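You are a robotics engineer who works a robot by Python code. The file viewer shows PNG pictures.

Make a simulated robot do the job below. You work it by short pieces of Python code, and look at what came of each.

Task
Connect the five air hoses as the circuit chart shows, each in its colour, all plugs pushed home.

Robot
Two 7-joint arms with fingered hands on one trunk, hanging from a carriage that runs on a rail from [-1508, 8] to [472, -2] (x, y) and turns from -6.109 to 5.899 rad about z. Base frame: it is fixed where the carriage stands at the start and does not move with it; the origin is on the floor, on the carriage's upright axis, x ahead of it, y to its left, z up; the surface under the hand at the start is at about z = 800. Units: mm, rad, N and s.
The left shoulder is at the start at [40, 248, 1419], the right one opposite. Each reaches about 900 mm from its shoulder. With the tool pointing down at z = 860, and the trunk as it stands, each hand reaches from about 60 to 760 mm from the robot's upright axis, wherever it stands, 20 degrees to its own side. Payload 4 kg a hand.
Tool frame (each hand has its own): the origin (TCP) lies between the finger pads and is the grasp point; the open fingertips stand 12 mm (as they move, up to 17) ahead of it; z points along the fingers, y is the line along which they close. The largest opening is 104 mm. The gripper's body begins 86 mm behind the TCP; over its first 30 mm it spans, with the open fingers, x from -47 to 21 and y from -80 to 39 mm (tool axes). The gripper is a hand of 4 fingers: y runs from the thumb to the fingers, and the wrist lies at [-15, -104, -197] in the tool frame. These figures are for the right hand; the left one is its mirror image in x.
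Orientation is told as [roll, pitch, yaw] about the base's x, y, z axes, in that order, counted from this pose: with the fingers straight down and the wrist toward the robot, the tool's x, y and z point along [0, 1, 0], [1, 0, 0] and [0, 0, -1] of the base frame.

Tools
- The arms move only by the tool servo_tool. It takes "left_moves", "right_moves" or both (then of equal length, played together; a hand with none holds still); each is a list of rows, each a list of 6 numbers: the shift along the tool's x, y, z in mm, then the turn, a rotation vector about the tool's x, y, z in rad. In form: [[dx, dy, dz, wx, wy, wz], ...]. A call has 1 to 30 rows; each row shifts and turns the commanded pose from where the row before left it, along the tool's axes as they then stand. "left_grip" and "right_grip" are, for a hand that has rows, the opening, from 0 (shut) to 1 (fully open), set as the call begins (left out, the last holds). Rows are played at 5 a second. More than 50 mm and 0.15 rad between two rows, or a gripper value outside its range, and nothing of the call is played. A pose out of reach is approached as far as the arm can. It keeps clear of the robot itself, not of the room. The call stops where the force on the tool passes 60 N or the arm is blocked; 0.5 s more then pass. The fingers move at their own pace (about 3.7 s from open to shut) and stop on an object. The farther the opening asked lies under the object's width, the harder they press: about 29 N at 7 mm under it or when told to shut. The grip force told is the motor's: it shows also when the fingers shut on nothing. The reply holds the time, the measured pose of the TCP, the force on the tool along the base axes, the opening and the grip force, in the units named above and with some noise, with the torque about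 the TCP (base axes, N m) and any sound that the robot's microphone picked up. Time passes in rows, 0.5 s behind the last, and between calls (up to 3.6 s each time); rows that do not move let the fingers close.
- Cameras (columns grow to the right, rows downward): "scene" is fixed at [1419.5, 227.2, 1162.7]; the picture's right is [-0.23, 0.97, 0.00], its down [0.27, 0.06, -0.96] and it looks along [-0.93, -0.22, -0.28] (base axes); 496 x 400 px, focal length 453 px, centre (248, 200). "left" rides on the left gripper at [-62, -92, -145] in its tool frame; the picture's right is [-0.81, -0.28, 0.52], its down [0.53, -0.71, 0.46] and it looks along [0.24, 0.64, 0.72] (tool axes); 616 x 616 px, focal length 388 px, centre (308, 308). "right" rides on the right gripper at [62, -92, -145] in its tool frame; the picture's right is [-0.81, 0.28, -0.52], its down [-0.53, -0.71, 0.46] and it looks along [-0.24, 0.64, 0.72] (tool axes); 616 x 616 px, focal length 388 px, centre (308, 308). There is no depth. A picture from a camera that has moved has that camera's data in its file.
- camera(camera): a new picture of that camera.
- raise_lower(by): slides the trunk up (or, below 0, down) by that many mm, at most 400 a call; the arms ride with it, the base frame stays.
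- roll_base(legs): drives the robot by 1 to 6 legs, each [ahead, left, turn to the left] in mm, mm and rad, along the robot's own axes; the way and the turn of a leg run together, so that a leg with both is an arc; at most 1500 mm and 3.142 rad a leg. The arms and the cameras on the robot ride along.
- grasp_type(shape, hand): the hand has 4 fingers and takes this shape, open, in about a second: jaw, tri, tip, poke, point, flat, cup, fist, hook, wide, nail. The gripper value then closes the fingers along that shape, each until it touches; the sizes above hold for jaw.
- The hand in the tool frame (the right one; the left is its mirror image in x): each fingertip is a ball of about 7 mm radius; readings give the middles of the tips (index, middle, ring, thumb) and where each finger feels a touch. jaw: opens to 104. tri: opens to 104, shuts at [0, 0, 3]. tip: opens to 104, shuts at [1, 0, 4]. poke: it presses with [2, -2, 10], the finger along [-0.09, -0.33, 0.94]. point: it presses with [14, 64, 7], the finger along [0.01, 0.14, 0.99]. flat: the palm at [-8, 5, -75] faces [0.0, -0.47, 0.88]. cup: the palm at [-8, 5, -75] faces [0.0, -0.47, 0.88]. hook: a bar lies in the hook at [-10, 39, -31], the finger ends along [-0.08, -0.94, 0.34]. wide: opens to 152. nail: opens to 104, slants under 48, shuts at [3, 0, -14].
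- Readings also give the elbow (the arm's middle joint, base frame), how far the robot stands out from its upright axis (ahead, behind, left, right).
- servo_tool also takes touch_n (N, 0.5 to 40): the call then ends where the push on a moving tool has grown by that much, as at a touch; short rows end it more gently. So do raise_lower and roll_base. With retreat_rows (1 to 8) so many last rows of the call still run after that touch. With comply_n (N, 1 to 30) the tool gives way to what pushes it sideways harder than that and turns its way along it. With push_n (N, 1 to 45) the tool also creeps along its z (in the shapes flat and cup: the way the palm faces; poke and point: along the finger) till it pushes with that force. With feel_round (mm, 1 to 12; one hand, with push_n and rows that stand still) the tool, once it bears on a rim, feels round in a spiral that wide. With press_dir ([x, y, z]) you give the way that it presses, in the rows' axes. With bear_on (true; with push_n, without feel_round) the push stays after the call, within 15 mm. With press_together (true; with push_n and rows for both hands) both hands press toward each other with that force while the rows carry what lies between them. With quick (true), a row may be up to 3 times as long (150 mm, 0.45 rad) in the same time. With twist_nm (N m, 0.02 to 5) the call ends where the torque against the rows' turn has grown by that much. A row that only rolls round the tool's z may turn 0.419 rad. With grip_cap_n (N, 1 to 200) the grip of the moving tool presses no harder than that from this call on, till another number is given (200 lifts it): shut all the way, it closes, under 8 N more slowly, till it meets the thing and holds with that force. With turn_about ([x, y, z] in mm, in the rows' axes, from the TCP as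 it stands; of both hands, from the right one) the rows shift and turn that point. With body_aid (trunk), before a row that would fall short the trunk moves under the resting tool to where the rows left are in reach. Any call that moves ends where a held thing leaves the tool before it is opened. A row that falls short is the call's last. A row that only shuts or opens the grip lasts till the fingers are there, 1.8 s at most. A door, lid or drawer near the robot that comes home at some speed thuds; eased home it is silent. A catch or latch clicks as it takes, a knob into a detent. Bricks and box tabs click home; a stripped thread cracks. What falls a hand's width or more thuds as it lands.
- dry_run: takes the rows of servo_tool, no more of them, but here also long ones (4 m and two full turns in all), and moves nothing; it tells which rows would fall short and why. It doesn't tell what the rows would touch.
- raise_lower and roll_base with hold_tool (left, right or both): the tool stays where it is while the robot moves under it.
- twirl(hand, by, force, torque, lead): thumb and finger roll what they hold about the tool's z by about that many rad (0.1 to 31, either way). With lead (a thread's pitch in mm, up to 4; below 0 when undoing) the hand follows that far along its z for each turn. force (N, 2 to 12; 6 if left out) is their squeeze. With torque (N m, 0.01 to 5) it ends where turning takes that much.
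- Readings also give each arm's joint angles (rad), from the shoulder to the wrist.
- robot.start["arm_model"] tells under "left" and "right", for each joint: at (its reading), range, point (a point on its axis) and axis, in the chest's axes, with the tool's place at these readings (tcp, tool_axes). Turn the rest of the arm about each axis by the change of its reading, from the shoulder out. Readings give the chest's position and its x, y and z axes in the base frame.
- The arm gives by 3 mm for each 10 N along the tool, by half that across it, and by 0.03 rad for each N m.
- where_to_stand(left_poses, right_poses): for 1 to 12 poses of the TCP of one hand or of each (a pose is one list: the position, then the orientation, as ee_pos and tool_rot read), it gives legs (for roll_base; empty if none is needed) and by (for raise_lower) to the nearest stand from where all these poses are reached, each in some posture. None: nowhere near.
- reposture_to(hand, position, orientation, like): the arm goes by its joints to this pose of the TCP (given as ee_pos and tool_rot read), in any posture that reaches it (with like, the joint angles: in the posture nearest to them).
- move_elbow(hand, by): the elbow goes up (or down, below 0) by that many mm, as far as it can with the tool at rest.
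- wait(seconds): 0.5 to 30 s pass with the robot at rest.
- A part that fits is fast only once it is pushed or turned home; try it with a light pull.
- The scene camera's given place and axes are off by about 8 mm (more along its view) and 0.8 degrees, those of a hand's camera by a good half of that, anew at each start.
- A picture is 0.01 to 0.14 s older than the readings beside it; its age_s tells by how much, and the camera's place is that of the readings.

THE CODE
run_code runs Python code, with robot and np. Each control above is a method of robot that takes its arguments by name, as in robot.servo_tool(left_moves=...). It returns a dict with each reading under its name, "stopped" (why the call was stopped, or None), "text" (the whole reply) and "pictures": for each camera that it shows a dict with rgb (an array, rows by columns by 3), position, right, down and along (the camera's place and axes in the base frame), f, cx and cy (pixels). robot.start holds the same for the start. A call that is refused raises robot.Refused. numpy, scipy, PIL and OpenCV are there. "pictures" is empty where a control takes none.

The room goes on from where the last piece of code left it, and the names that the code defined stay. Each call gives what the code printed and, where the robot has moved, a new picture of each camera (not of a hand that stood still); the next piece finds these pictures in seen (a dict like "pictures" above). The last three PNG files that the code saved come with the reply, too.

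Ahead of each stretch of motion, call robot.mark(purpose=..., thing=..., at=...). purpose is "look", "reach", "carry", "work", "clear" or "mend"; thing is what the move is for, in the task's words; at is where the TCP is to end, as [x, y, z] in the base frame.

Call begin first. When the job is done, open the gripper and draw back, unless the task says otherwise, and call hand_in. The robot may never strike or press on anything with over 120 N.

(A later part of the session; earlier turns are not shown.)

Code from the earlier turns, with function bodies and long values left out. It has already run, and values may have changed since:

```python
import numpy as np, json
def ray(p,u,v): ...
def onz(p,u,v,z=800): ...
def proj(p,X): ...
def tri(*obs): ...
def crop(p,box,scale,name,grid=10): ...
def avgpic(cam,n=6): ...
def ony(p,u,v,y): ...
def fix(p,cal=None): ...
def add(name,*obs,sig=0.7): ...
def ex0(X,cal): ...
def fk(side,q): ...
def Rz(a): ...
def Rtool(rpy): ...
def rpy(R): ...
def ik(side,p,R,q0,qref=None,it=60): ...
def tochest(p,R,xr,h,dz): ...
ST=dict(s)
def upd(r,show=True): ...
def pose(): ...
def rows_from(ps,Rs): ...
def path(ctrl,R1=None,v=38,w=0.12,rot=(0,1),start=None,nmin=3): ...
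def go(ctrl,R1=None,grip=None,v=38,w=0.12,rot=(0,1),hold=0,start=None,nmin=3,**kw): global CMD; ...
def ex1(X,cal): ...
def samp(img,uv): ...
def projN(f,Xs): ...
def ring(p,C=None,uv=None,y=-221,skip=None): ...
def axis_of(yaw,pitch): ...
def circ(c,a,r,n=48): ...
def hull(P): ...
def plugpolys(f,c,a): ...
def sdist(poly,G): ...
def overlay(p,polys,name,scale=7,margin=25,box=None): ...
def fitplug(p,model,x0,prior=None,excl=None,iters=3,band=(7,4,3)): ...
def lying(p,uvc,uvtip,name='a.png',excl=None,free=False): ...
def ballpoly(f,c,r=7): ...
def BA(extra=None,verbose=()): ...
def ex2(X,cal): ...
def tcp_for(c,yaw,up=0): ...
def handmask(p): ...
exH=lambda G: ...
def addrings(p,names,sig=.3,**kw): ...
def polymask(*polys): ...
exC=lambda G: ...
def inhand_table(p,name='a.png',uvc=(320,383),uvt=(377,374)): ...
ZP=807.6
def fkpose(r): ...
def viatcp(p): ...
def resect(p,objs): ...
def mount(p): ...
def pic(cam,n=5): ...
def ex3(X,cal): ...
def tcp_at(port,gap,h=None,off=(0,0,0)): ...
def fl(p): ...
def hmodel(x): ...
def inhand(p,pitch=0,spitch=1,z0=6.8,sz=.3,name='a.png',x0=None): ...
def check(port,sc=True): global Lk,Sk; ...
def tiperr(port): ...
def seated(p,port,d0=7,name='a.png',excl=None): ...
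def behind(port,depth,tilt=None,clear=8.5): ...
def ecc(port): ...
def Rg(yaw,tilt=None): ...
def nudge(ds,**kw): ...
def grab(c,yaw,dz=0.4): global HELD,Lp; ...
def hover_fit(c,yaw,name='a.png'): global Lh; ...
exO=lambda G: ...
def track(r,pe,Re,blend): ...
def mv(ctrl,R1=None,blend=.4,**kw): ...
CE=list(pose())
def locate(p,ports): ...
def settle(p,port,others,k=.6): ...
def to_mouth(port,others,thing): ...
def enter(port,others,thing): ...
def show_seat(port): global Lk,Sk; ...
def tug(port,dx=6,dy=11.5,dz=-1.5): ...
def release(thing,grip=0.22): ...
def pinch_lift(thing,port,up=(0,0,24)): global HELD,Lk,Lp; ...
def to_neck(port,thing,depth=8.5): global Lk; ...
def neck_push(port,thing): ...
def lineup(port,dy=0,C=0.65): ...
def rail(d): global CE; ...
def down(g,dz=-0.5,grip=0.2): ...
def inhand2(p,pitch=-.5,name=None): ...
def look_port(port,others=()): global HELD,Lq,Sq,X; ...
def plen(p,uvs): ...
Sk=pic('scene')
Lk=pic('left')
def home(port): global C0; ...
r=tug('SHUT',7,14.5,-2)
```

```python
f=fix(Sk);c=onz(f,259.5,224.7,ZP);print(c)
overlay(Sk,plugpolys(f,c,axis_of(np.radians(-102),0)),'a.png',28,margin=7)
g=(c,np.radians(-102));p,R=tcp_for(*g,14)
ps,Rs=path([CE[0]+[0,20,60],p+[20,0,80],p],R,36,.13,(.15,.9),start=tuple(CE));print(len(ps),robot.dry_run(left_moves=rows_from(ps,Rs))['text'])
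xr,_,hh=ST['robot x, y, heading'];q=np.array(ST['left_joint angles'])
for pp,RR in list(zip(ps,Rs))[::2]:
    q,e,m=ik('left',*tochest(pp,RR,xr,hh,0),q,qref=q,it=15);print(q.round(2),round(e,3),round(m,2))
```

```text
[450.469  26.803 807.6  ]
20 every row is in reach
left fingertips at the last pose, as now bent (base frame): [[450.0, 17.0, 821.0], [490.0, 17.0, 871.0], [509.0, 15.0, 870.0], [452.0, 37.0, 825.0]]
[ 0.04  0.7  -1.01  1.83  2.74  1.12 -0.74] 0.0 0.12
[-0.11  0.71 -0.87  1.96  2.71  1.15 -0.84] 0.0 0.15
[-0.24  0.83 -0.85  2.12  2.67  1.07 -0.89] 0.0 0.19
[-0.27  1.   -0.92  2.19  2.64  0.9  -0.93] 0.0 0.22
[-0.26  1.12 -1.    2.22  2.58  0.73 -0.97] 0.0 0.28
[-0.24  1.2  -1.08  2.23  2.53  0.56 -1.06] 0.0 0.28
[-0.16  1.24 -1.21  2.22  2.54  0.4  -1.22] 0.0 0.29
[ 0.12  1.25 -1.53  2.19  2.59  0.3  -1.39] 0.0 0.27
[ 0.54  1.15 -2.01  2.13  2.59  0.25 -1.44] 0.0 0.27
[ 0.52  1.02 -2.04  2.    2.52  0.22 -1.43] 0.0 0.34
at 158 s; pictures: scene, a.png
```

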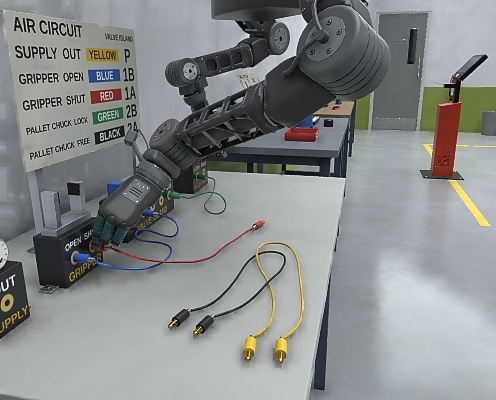

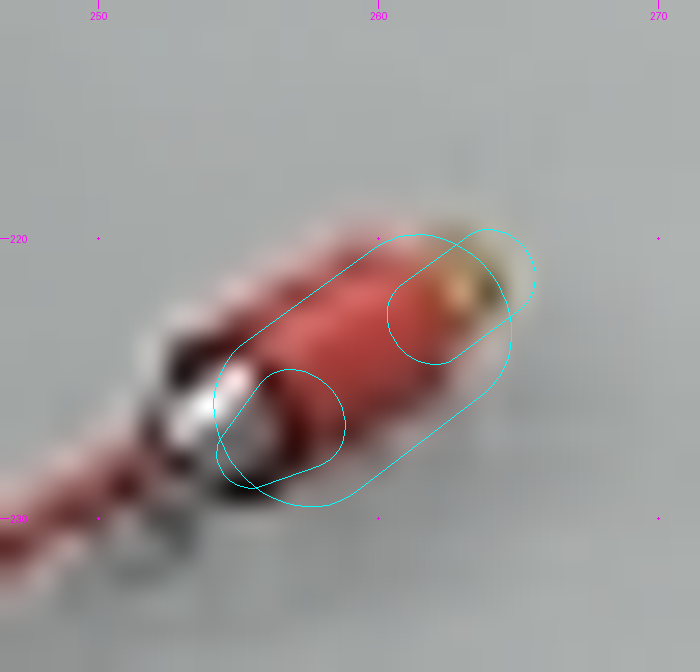

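```python
g=(onz(f,257.8,224.5,ZP),np.radians(-107));p,R=tcp_for(*g,15)
r=release('red hose plug',0.24)
robot.mark(purpose='reach',thing='red hose plug',at=fl(p-[0,0,14]))
r=mv([CE[0]+[0,20,60],p+[20,0,80],p],R,v=36,w=.13,rot=(.15,.9))
g=hover_fit(*g)
```

```text
t 159.9 stop None pos [728.8, -204.4, 852.7] rot [-0.541, 0.06, 0.0] F [0.2, 0.3, -0.2] T [0.02, -0.05, -0.01] open 26.9 grip 0.0
    {'left_mean force': [0.45, 0.08, 1.91], 'right_mean force': [0.16, -0.22, -0.03], "left joints allow a turn about the tool's z of": [5.934, -1.396]}
t 164.4 stop None pos [454.9, 22.2, 825.6] rot [-0.525, 0.059, -1.866] F [-0.2, -0.6, 0.0] T [-0.03, -0.01, -0.04] open 26.8 grip 0.0
    {"left joints allow a turn about the tool's z of": [4.189, -0.698]}
    off [0.1 1.6 0.1] [-0.09  0.11  0.09] rows 20 elbow [815.2, 197.1, 1239.7] q [0.618, 0.955, -2.147, 1.962, 2.529, 0.199, -1.422]
plug [451.5  23.3 807.6] yaw -107.3 rms 0.075
at 164 s; pictures: scene, left, a.png
```

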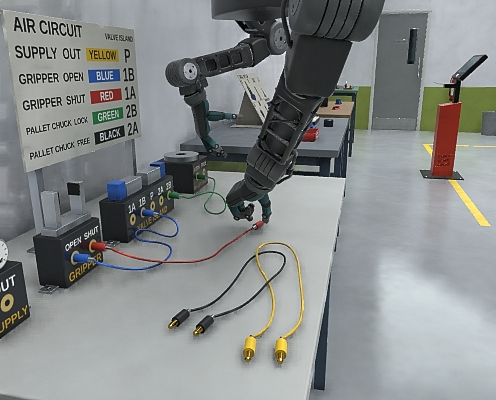

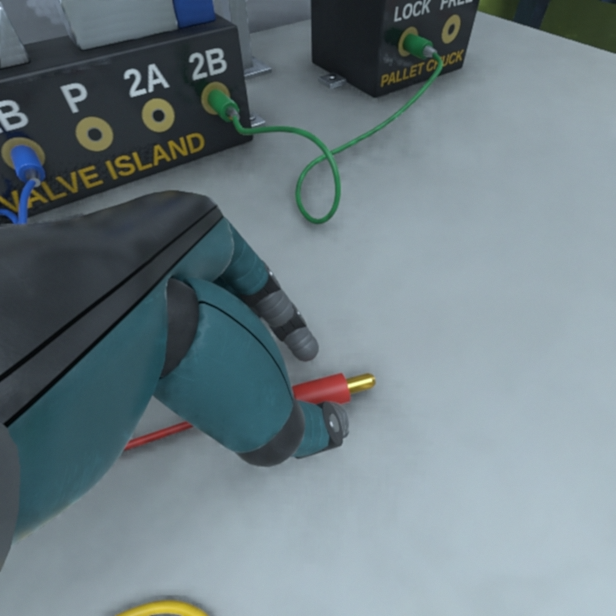

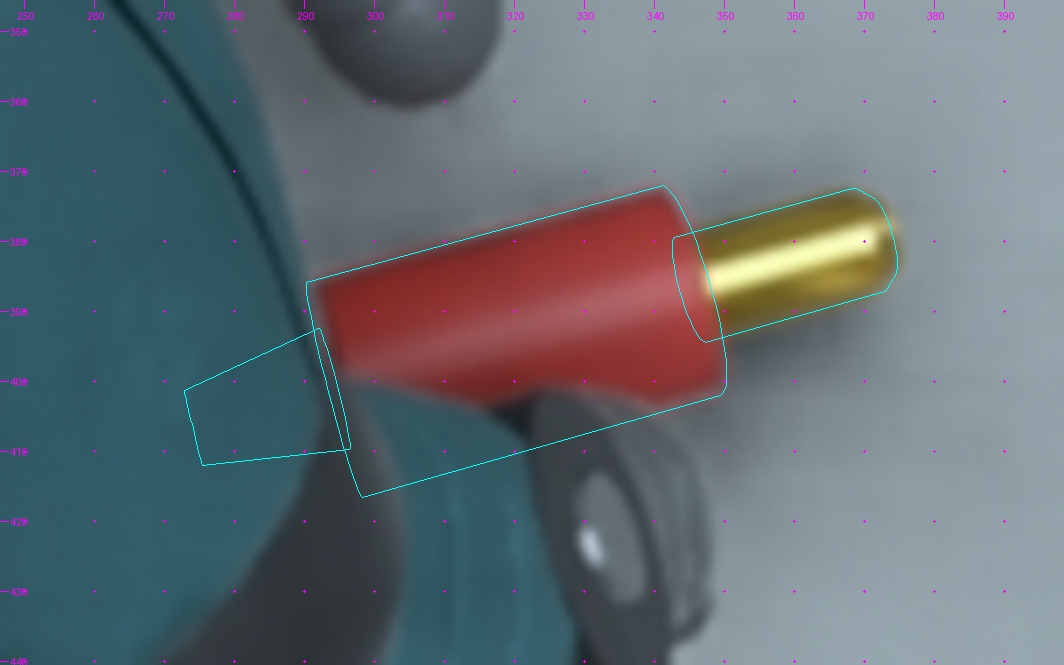

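```python
down(g);pinch_lift('red hose plug','A1',up=(4,-2,24));HELD=inhand2(Lk)
p,R=tcp_at('A1',25)
r=mv([[500,0,875],p+[0,75,15],p],R,v=30,w=.125,rot=(0,.8))
look_port('A1',[])
```

```text
t 165.8 stop None pos [456.6, 21.4, 812.1] rot [-0.53, 0.058, -1.877] F [1.3, 2.2, 5.7] T [-0.07, 0.03, -0.01] open 20.1 grip 0.0
    {'left_touch': [[5.4, 14.0, 9.9], None, None, None], "left joints allow a turn about the tool's z of": [4.189, -0.698]}
    off [0.4 0.3 2.1] [-0.06  0.4  -0.18] rows 5 elbow [809.8, 194.3, 1230.6] q [0.576, 0.935, -2.103, 1.904, 2.496, 0.161, -1.4]
t 166.9 stop None pos [455.1, 19.0, 811.9] rot [-0.525, 0.054, -1.877] F [-0.6, -0.1, 4.5] T [-0.08, 0.01, 0.02] open 13.9 grip 11.1
    {'left_mean force': [0.38, -0.41, 5.07], 'left_touch': [[1.0, 7.9, 5.9], None, None, [-0.1, -8.2, 3.1]], 'right_mean force': [0.02, -0.24, 0.21], "left joints allow a turn about the tool's z of": [4.189, -0.698]}
    [[-1.5, 10.3, 3.0], [8.1, -2.9, -50.6], [25.1, -7.9, -60.6], [0.4, -13.0, 0.7]]
plug [450.6  21.4 807.6] yaw -110.0 rms 0.089
in hand [-2.18 -0.67  6.28] [-0.863 -0.043  0.503]
t 168.4 stop None pos [459.4, 19.9, 833.0] rot [-0.523, 0.059, -1.875] F [-0.3, 0.9, -0.5] T [0.0, 0.0, 0.05] open 10.6 grip 5.5
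    {'left_touch': [[-0.4, 5.9, 5.5], None, None, [-0.4, -9.2, 3.7]], "left joints allow a turn about the tool's z of": [4.189, -0.698]}
    off [-0.9  0.8 -1.2] [-0.12 -0.04 -0.07] rows 6 elbow [822.2, 190.4, 1245.0] q [0.675, 0.962, -2.192, 1.986, 2.541, 0.199, -1.417]
[[-1.4, 10.4, 3.9], [7.9, -3.3, -56.8], [25.0, -5.0, -64.3], [0.3, -13.3, 3.4]]
in hand [-2.37 -1.54  6.46] yaw,pitch [-2.6  0. ] tip [-26.12  -2.79  20.26] rms 0.101
in hand [-2.15 -1.03  7.49] yaw,pitch [-2.3 -0.5] tip [-25.8   -2.1   21.48] rms 0.098
t 172.6 stop None pos [577.2, -167.2, 849.8] rot [-0.525, 0.057, 0.031] F [0.0, 0.2, -0.5] T [-0.01, -0.01, 0.0] open 10.6 grip 5.4
    {'left_touch': [[-0.2, 6.4, 5.1], None, None, [0.2, -7.7, 4.4]], "left joints allow a turn about the tool's z of": [3.316, -1.396]}
    off [-1.5 -2.   0.2] [ 0.4  -0.24 -0.21] rows 19 elbow [680.1, 209.6, 1129.8] q [0.019, 0.586, -1.34, 1.897, 2.525, 1.447, -0.538]
A1 [428.8 357.1] [-2.8  0.   3. ] (np.float64(12.01), 71, 0.12)
scene [ 7.9 -0.6 11.8] [-0.38 -0.35  0.04] sd [1.3 1.3 1.4] [0.06 0.07 0.14]
left [-3.2  2.4  4.4] [0.08 0.26 0.37] sd [0.4 0.5 0.5] [0.06 0.06 0.05]
right [ 3.   4.1 -1.1] [ 0.33 -0.02 -0.25] sd [0.8 1.1 1. ] [0.13 0.12 0.11]
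cost 55.5 known [[0.9, -0.2], [1.2, 0.1], [1.4, 1.6], [0.4, -0.2]] maxpic 3.0
A1 [ 576.5 -223.6  844.5] [0.4 0.4 0.6] [[0.1, -0.3], [-0.0, -0.2], [0.1, 0.1], [0.1, 0.1], [-0.1, 0.1], [0.0, 0.2], [-0.3, -0.1]]
in hand [-2.29 -0.56  7.1 ] yaw,pitch [-2.9 -0.5] tip [-25.92  -1.91  21.1 ] rms 0.177
at 173 s; pictures: scene, left, c.png, a.png, b.png
```

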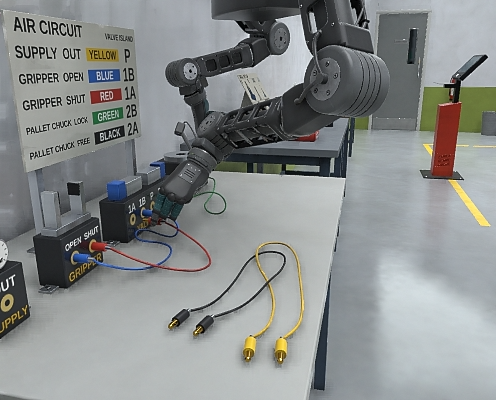

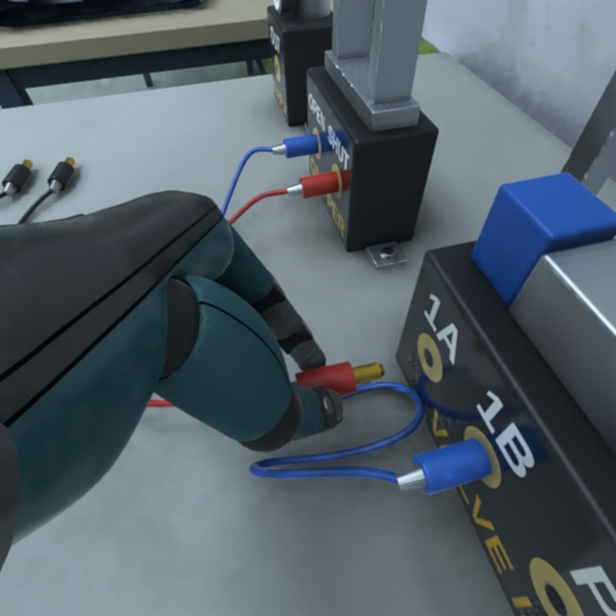

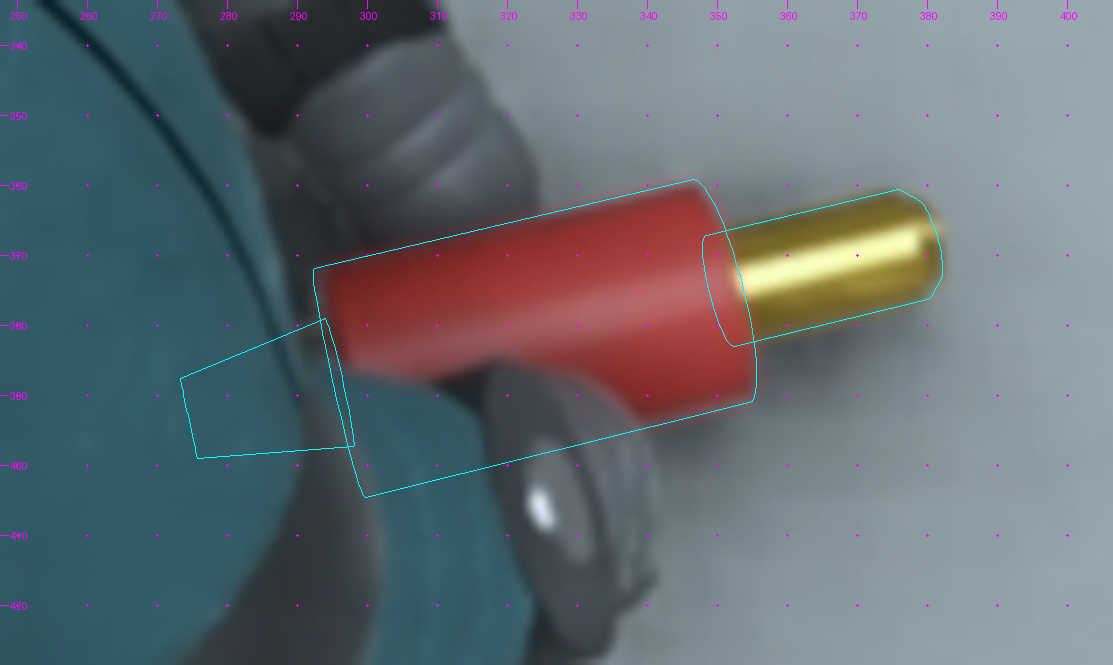

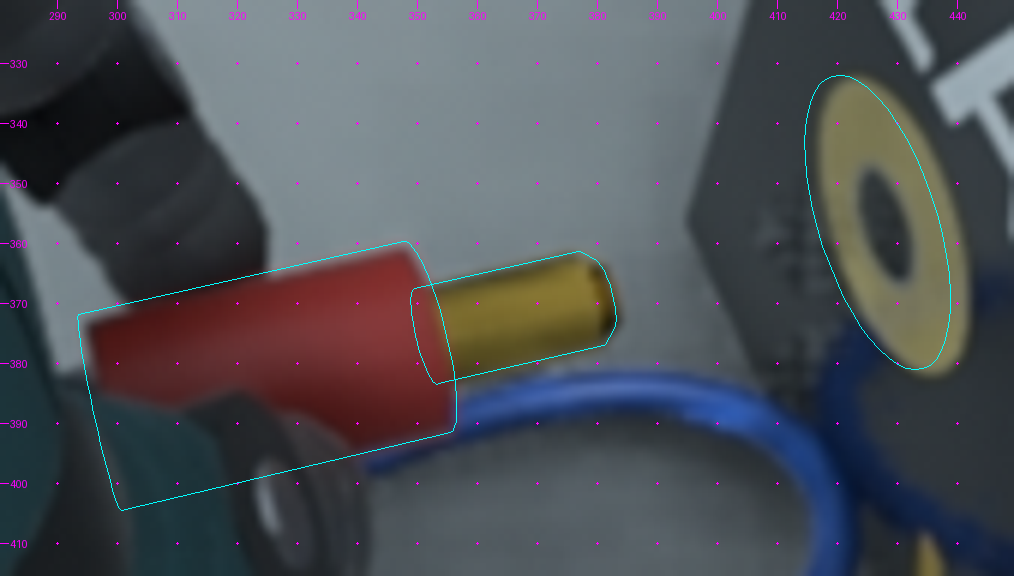

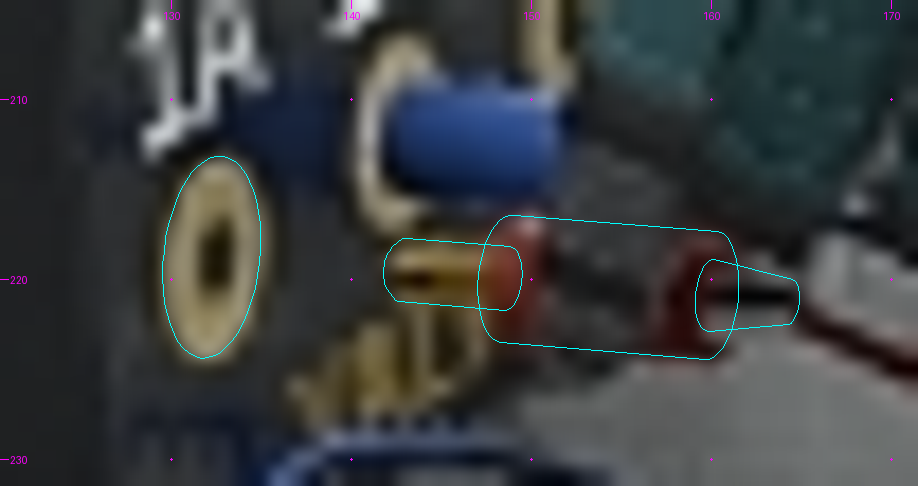

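```python
co=BA.__code__;print([c for c in co.co_consts if isinstance(c,float)])
BA.__code__=co.replace(co_consts=tuple(0.8 if (isinstance(c,float) and c==0.3) else 0.0013 if (isinstance(c,float) and c==0.0008) else c for c in co.co_consts))
X=BA(ex3,['OUT','A1','P','A2','FREE']);HELD=inhand2(Lq)
to_mouth('A1',['P'],'red hose plug')
```

```text
[0.5, 0.01, 1e-05, 0.3, 0.0008, 0.55, 2.5]
scene [ 8.  -0.6 11.8] [-0.38 -0.35  0.03] sd [1.6 1.3 1.8] [0.06 0.08 0.14]
left [-3.2  2.4  4.4] [0.07 0.26 0.34] sd [0.6 0.7 0.7] [0.08 0.09 0.07]
right [ 3.2  2.9 -1.3] [ 0.2  -0.1  -0.21] sd [1.1 1.5 1.3] [0.16 0.16 0.13]
cost 27.6 known [[0.8, -0.1], [1.1, 0.2], [1.6, 1.6], [0.3, -0.2]] maxpic 1.4
OUT [ 941.  -224.9  844.6] [1.1 0.9 0.7] [[-0.0, 0.1], [0.0, 0.2], [-0.2, 0.4], [0.2, -0.0], [-0.1, -0.0]]
A1 [ 576.4 -223.4  844.6] [0.8 0.6 0.7] [[0.1, -0.2], [0.0, -0.1], [0.1, 0.0], [0.0, 0.1], [-0.1, 0.0], [-0.1, 0.0], [-0.1, -0.0]]
P [ 480.4 -222.8  844.5] [0.6 0.6 0.6] [[-0.2, -0.0], [-0.1, 0.0], [0.0, -0.1], [0.0, -0.0], [0.2, 0.1], [0.1, 0.0], [0.1, -0.0]]
A2 [ 432.4 -222.5  844.5] [0.6 0.5 0.6] [[-0.1, 0.1], [-0.0, -0.1], [-0.0, -0.0], [-0.0, -0.0], [-0.1, -0.2], [0.0, 0.0]]
FREE [ 121.1 -220.6  844.5] [0.6 0.6 0.7] [[-0.1, 0.2], [-0.2, -0.1], [0.1, -0.0], [-0.0, -0.1]]
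in hand [-2.29 -0.58  7.12] yaw,pitch [-2.8 -0.5] tip [-25.93  -1.92  21.11] rms 0.176
reading corr [ 0.7  1.1 -0.3] true tip-port [ 0.3 24.2 -0.2]
t 174.0 stop None pos [576.8, -185.9, 849.8] rot [-0.529, 0.062, 0.045] F [-0.5, -0.1, -0.1] T [-0.01, -0.01, -0.01] open 10.6 grip 4.9
    {'left_touch': [[-0.2, 7.2, 5.2], None, None, [0.5, -7.7, 4.3]], "left joints allow a turn about the tool's z of": [3.316, -1.396]}
    off [-0.4  0.4  0.3] [0.15 0.04 0.04] rows 5 elbow [676.1, 194.7, 1123.9] q [0.04, 0.532, -1.319, 1.857, 2.546, 1.452, -0.557]
tip-port [-0.31  4.38  0.23] tips [-1.4, 10.4, 3.9] [0.3, -13.3, 3.4]
reading corr [ 0.3 -1.4 -0.8] true tip-port [ 0.   3.  -0.5]
at 174 s; pictures: scene, left, a.png, b.png
```

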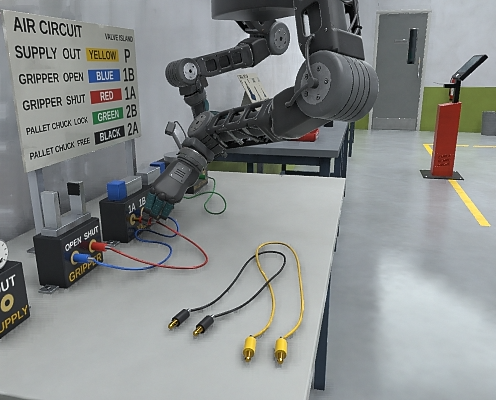

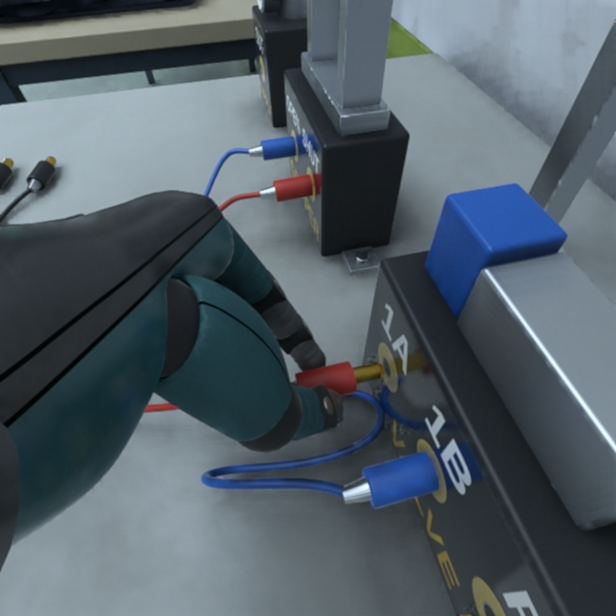

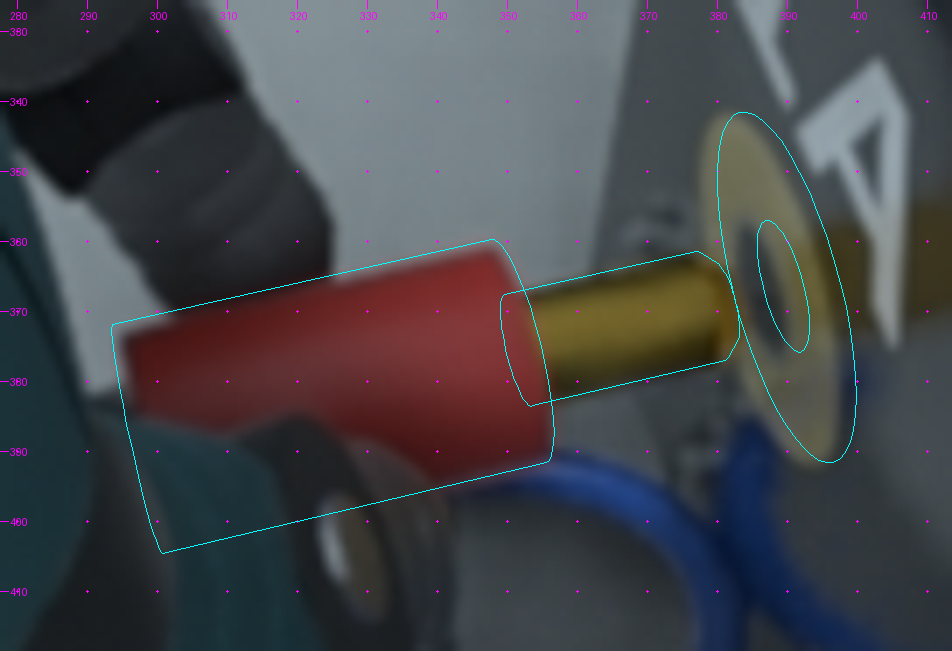

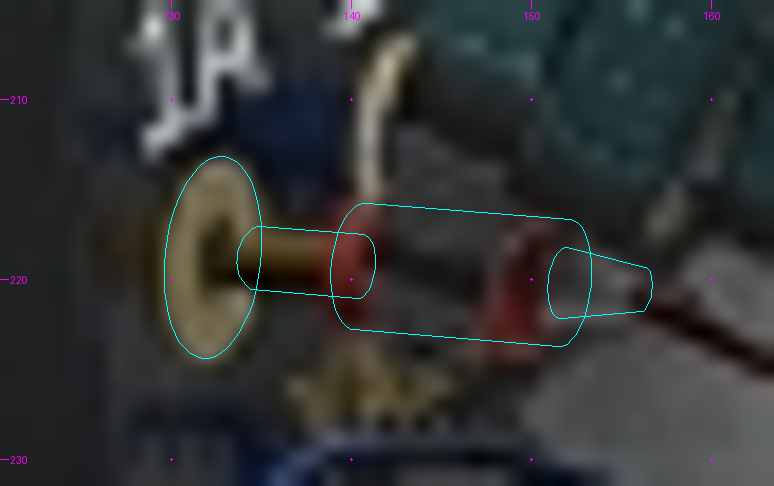

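```python
def plug_in(port,others,thing):
    r=enter(port,others,thing)
    if r['stopped'] or tiperr(port)[1]>-1.6: return r
    r=home(port)
    if 'snap' in str(r.get('heard')) and not r['stopped']: r=tug(port,7,14.5,-2)
    return r
r=plug_in('A1',['P'],'red hose plug')
```

```text
t 175.1 stop None pos [577.9, -193.4, 850.2] rot [-0.528, 0.06, 0.046] F [0.5, 2.3, 0.3] T [0.01, 0.02, -0.01] open 10.6 grip 5.2
    {'left_touch': [[-0.3, 6.7, 5.2], None, None, [0.4, -8.2, 4.1]], "left joints allow a turn about the tool's z of": [3.316, -1.396]}
tip-port [ 0.83 -3.12  0.6 ] tips [-1.4, 10.4, 3.9] [0.3, -13.3, 3.4]
true [ 0.8 -3.1  0.6]
t 177.7 stop None pos [574.8, -207.7, 851.0] rot [-0.518, 0.055, 0.054] F [5.6, 11.3, 0.5] T [0.03, -0.04, 0.07] open 9.9 grip 16.0
    {'left_mean force': [5.33, 11.08, 0.3], 'left_touch': [[0.0, 7.4, 4.6], None, None, [1.3, -5.7, 4.1]], 'right_mean force': [0.13, -0.48, -0.09], "left joints allow a turn about the tool's z of": [3.316, -1.396], 'heard': 'snap'}
moment at pin [-36.  -5. -52.] force line offset x,z [-4.7  3.2]
tip-port [ -2.  -17.4   1.1] [-0.4, 11.9, 4.0] [0.2, -11.0, 2.0]
t 179.4 stop None pos [579.4, -200.5, 850.3] rot [-0.531, 0.059, 0.046] F [0.3, 0.5, 2.6] T [0.05, 0.01, 0.08] open 9.4 grip 12.8
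    {'left_mean force': [-0.15, -2.97, 0.59], 'left_touch': [[-9.0, 4.4, 5.6], None, None, [-2.9, -7.6, 5.2]], 'right_mean force': [0.11, 0.0, -0.08], "left joints allow a turn about the tool's z of": [3.316, -1.396]}
tip-port [  2.3 -10.2   0.8] [-9.5, 7.3, 2.8] [-3.9, -12.0, 2.9]
at 179 s; pictures: scene, left, a.png, b.png
```

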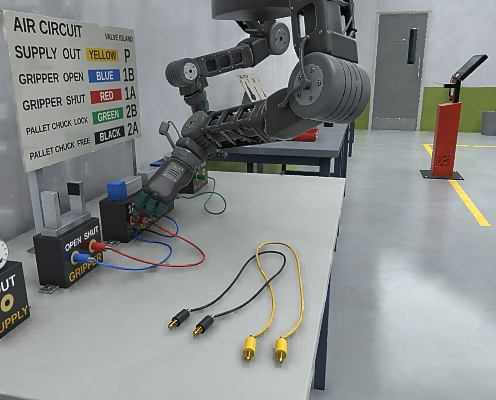

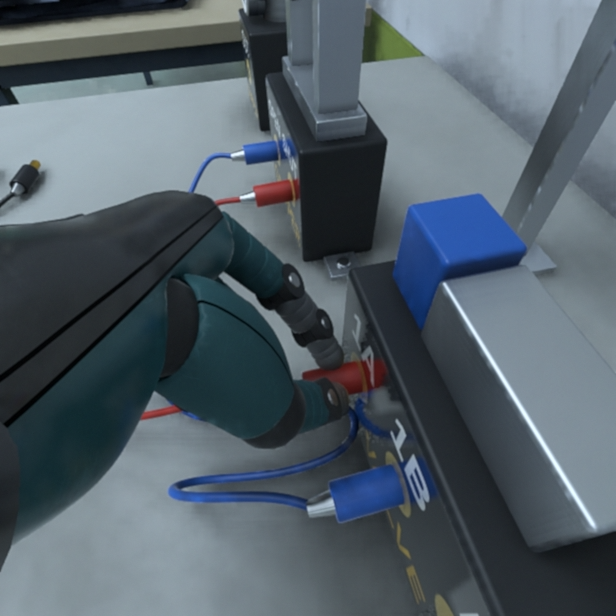

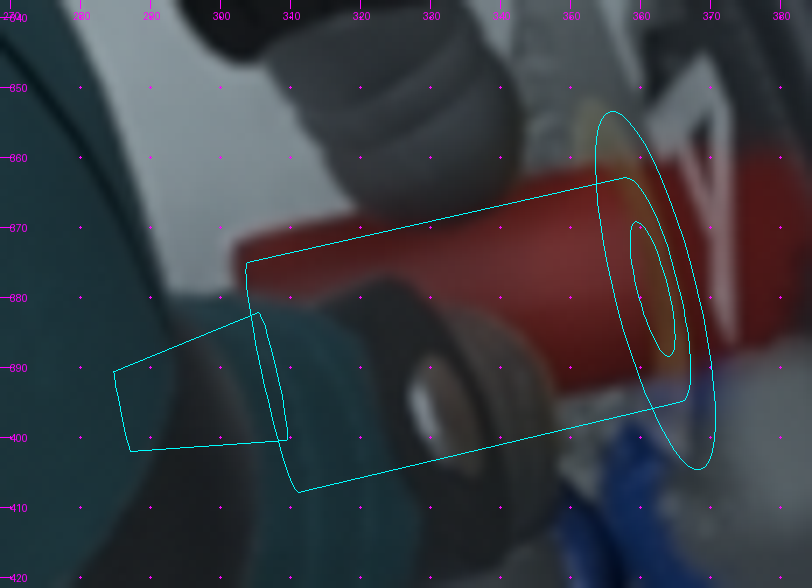

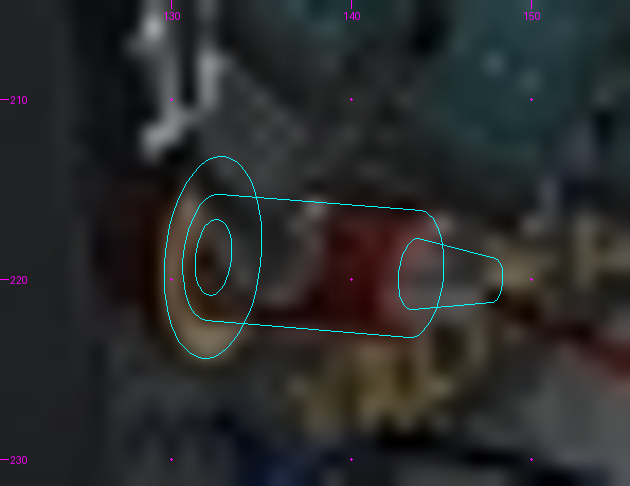

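```python
Rr=pic('right');print('right cam',Rr['position'],ST['right_ee_pos'])
r=release('red hose plug',0.24)
g=(np.r_[X['K2c'][:2],ZP],np.radians(78));print(g)
p,R=tcp_for(*g,14)
robot.mark(purpose='reach',thing='black hose plug',at=fl(p-[0,0,13]))
r=mv([CE[0]+[0,20,62],p+[-25,-15,85],p],R,v=38,w=.13,rot=(.15,.9))
g0=g;g=hover_fit(*g)
```

```text
right cam [ 247.954 -161.254 1103.461] [136.3, -127.9, 962.9]
t 180.7 stop None pos [577.8, -201.0, 848.8] rot [-0.529, 0.062, 0.045] F [-0.1, -0.1, -0.1] T [-0.03, -0.05, 0.0] open 26.1 grip 0.0
    {'left_mean force': [0.26, -0.37, 1.97], 'right_mean force': [0.05, -0.01, -0.2], "left joints allow a turn about the tool's z of": [3.316, -1.396]}
(array([863.889,  -1.444, 807.6  ]), np.float64(1.361356816555577))
t 184.1 stop None pos [860.3, 2.1, 824.2] rot [-0.524, 0.065, 1.363] F [0.1, -0.4, -1.5] T [0.01, 0.02, 0.0] open 25.4 grip 0.0
    {"left joints allow a turn about the tool's z of": [6.283, -1.047]}
    off [ 1.4  1.8 -0.3] [-0.22  0.02  0.1 ] rows 15 elbow [552.7, 216.2, 1109.5] q [-0.323, 0.195, -0.113, 1.672, 2.555, 1.525, -0.443]
plug [863.9   0.  807.6] yaw 77.1 rms 0.265
at 184 s; pictures: scene, left, a.png
```

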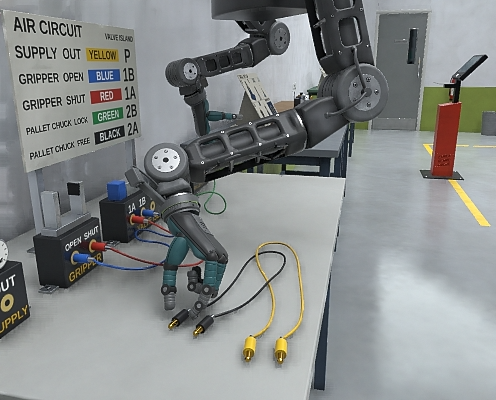

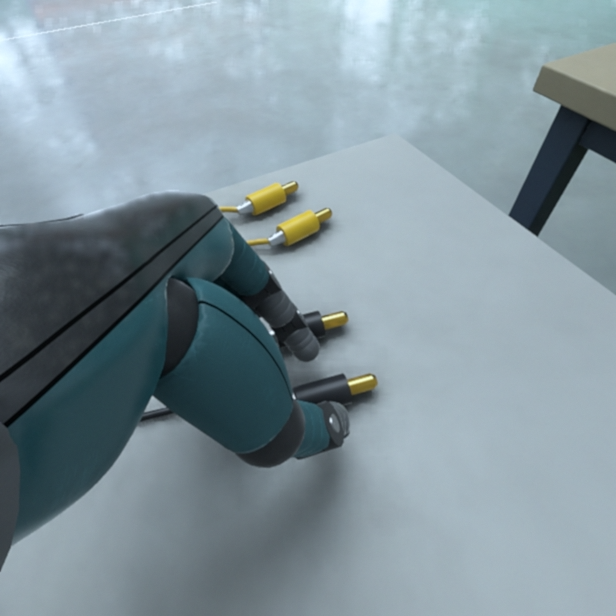

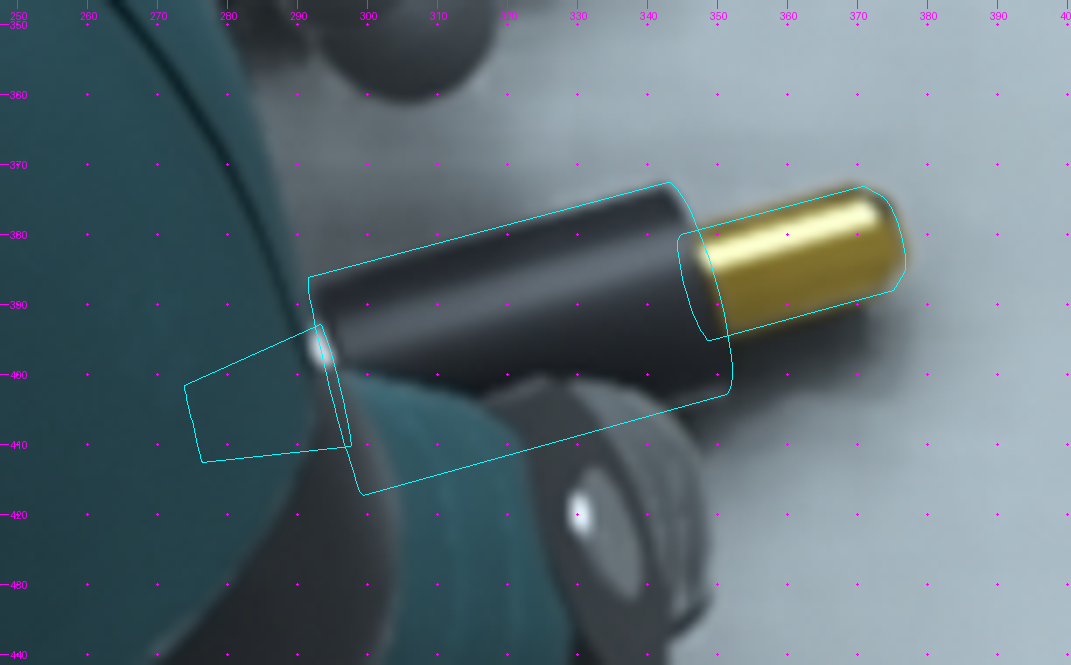

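```python
down(g);pinch_lift('black hose plug','A2',up=(-3,0,24));HELD=inhand2(Lk,name='a.png')
```

```text
t 185.6 stop None pos [858.8, 2.3, 812.3] rot [-0.53, 0.059, 1.349] F [-1.4, 1.4, 8.4] T [0.13, -0.01, 0.03] open 20.8 grip 0.1
    {'left_touch': [[5.0, 16.7, 10.7], None, None, None], "left joints allow a turn about the tool's z of": [3.665, -1.222]}
    off [-0.2  0.5  2.3] [ 0.04 -0.38  0.17] rows 5 elbow [556.8, 215.3, 1105.9] q [-0.318, 0.206, -0.131, 1.635, 2.553, 1.499, -0.422]
t 186.9 stop None pos [859.9, 2.3, 813.8] rot [-0.53, 0.059, 1.349] F [0.3, 1.7, 5.7] T [0.06, -0.03, 0.02] open 11.8 grip 11.6
    {'left_mean force': [-1.11, 2.03, 7.81], 'left_touch': [[-0.2, 9.2, 5.8], None, None, [0.3, -6.4, 4.6]], 'right_mean force': [0.05, 0.16, 0.0], "left joints allow a turn about the tool's z of": [3.665, -1.222]}
    [[-1.7, 12.0, 3.5], [9.1, -3.2, -52.1], [25.1, -7.1, -60.7], [0.3, -11.8, 2.9]]
plug [865.   -1.9 807.6] yaw 86.3 rms 0.354
in hand [-1.91 -2.63  8.5 ] [-0.857  0.156  0.491]
t 188.4 stop None pos [856.5, 2.4, 834.6] rot [-0.525, 0.065, 1.346] F [0.2, 0.3, 0.2] T [0.01, 0.01, 0.06] open 14.7 grip 5.2
    {'left_touch': [[0.4, 7.4, 3.6], None, None, [0.1, -6.7, 3.1]], "left joints allow a turn about the tool's z of": [3.491, -1.047]}
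    off [0.6 0.5 0.4] [-0.24  0.01 -0.04] rows 6 elbow [551.2, 225.3, 1108.8] q [-0.347, 0.209, -0.12, 1.724, 2.56, 1.543, -0.461]
[[-0.9, 11.6, 3.1], [7.6, -1.7, -57.1], [25.1, -4.9, -64.2], [-0.1, -12.7, 1.5]]
in hand [-0.79  1.08  7.87] yaw,pitch [0.6 0.1] tip [-24.64   1.38  21.56] rms 0.142
in hand [-1.07  0.02  6.65] yaw,pitch [ 1.9 -0.4] tip [-24.8    0.94  20.52] rms 0.159
at 188 s; pictures: scene, left, c.png, a.png
```

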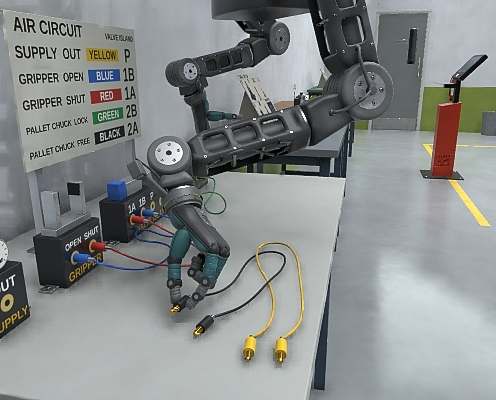

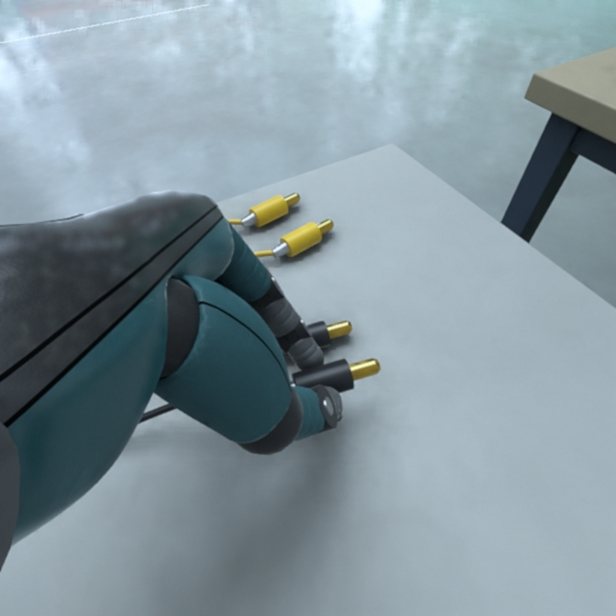

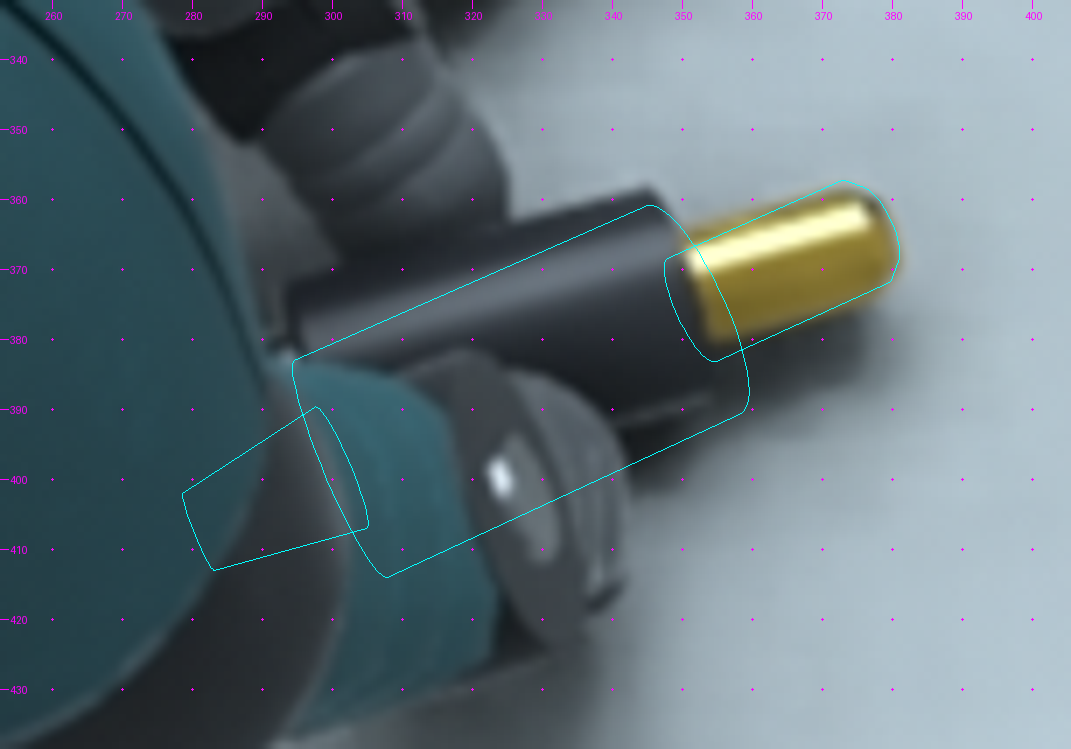

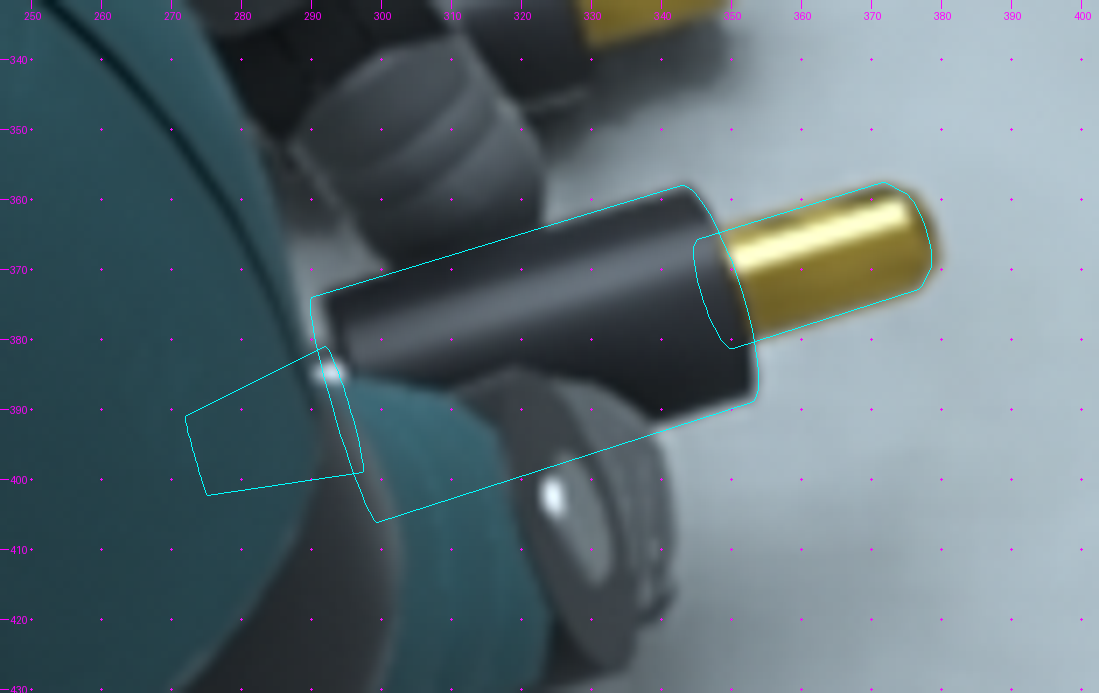

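```python
p,R=tcp_at('A2',25)
robot.mark(purpose='carry',thing='black hose plug',at=fl(p))
r=mv([[825,-45,900],[620,-110,910],p+[5,50,22],p],R,v=34,w=.12,rot=(0.03,.65))
look_port('A2',['P']);crop(Sq,(130,165,310,370),6,'c.png')
```

```text
t 192.8 stop None pos [433.7, -166.0, 846.3] rot [-0.529, 0.063, -0.038] F [0.2, -0.5, -0.5] T [0.0, -0.01, -0.03] open 14.7 grip 4.9
    {'left_touch': [[0.1, 7.1, 3.6], None, None, [0.3, -7.5, 3.1]], "left joints allow a turn about the tool's z of": [3.491, -0.698]}
    off [ 0.6 -0.3 -3.4] [ 0.12  0.12 -0.  ] rows 20 elbow [481.2, 256.6, 1127.9] q [-0.522, 0.162, -1.011, 1.731, 1.986, 1.208, -0.773]
A2 [422.6 347.9] [ 1.  -0.  -2.3] (np.float64(12.3), 72, 0.11)
P [380.3 278.5] [ 1.3 -0.  -2.3] (np.float64(12.32), 72, 0.12)
scene [ 8.  -0.6 11.8] [-0.38 -0.35  0.03] sd [1.6 1.3 1.8] [0.06 0.08 0.14]
left [-3.1  2.4  4.4] [0.06 0.25 0.34] sd [0.6 0.7 0.7] [0.08 0.09 0.07]
right [ 3.3  2.9 -1.3] [ 0.2  -0.1  -0.21] sd [1.1 1.5 1.3] [0.16 0.16 0.13]
cost 28.7 known [[0.8, -0.1], [1.1, 0.2], [1.7, 1.7], [0.3, -0.2]] maxpic 1.6
A2 [ 432.5 -222.5  844.5] [0.6 0.5 0.6] [[-0.1, 0.1], [-0.0, -0.1], [-0.1, -0.0], [-0.0, 0.0], [-0.1, -0.2], [0.0, 0.0], [0.1, 0.1]]
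in hand [-0.97 -0.06  6.76] yaw,pitch [ 1.7 -0.5] tip [-24.69   0.77  20.64] rms 0.182
at 193 s; pictures: scene, left, a.png, b.png, c.png
```

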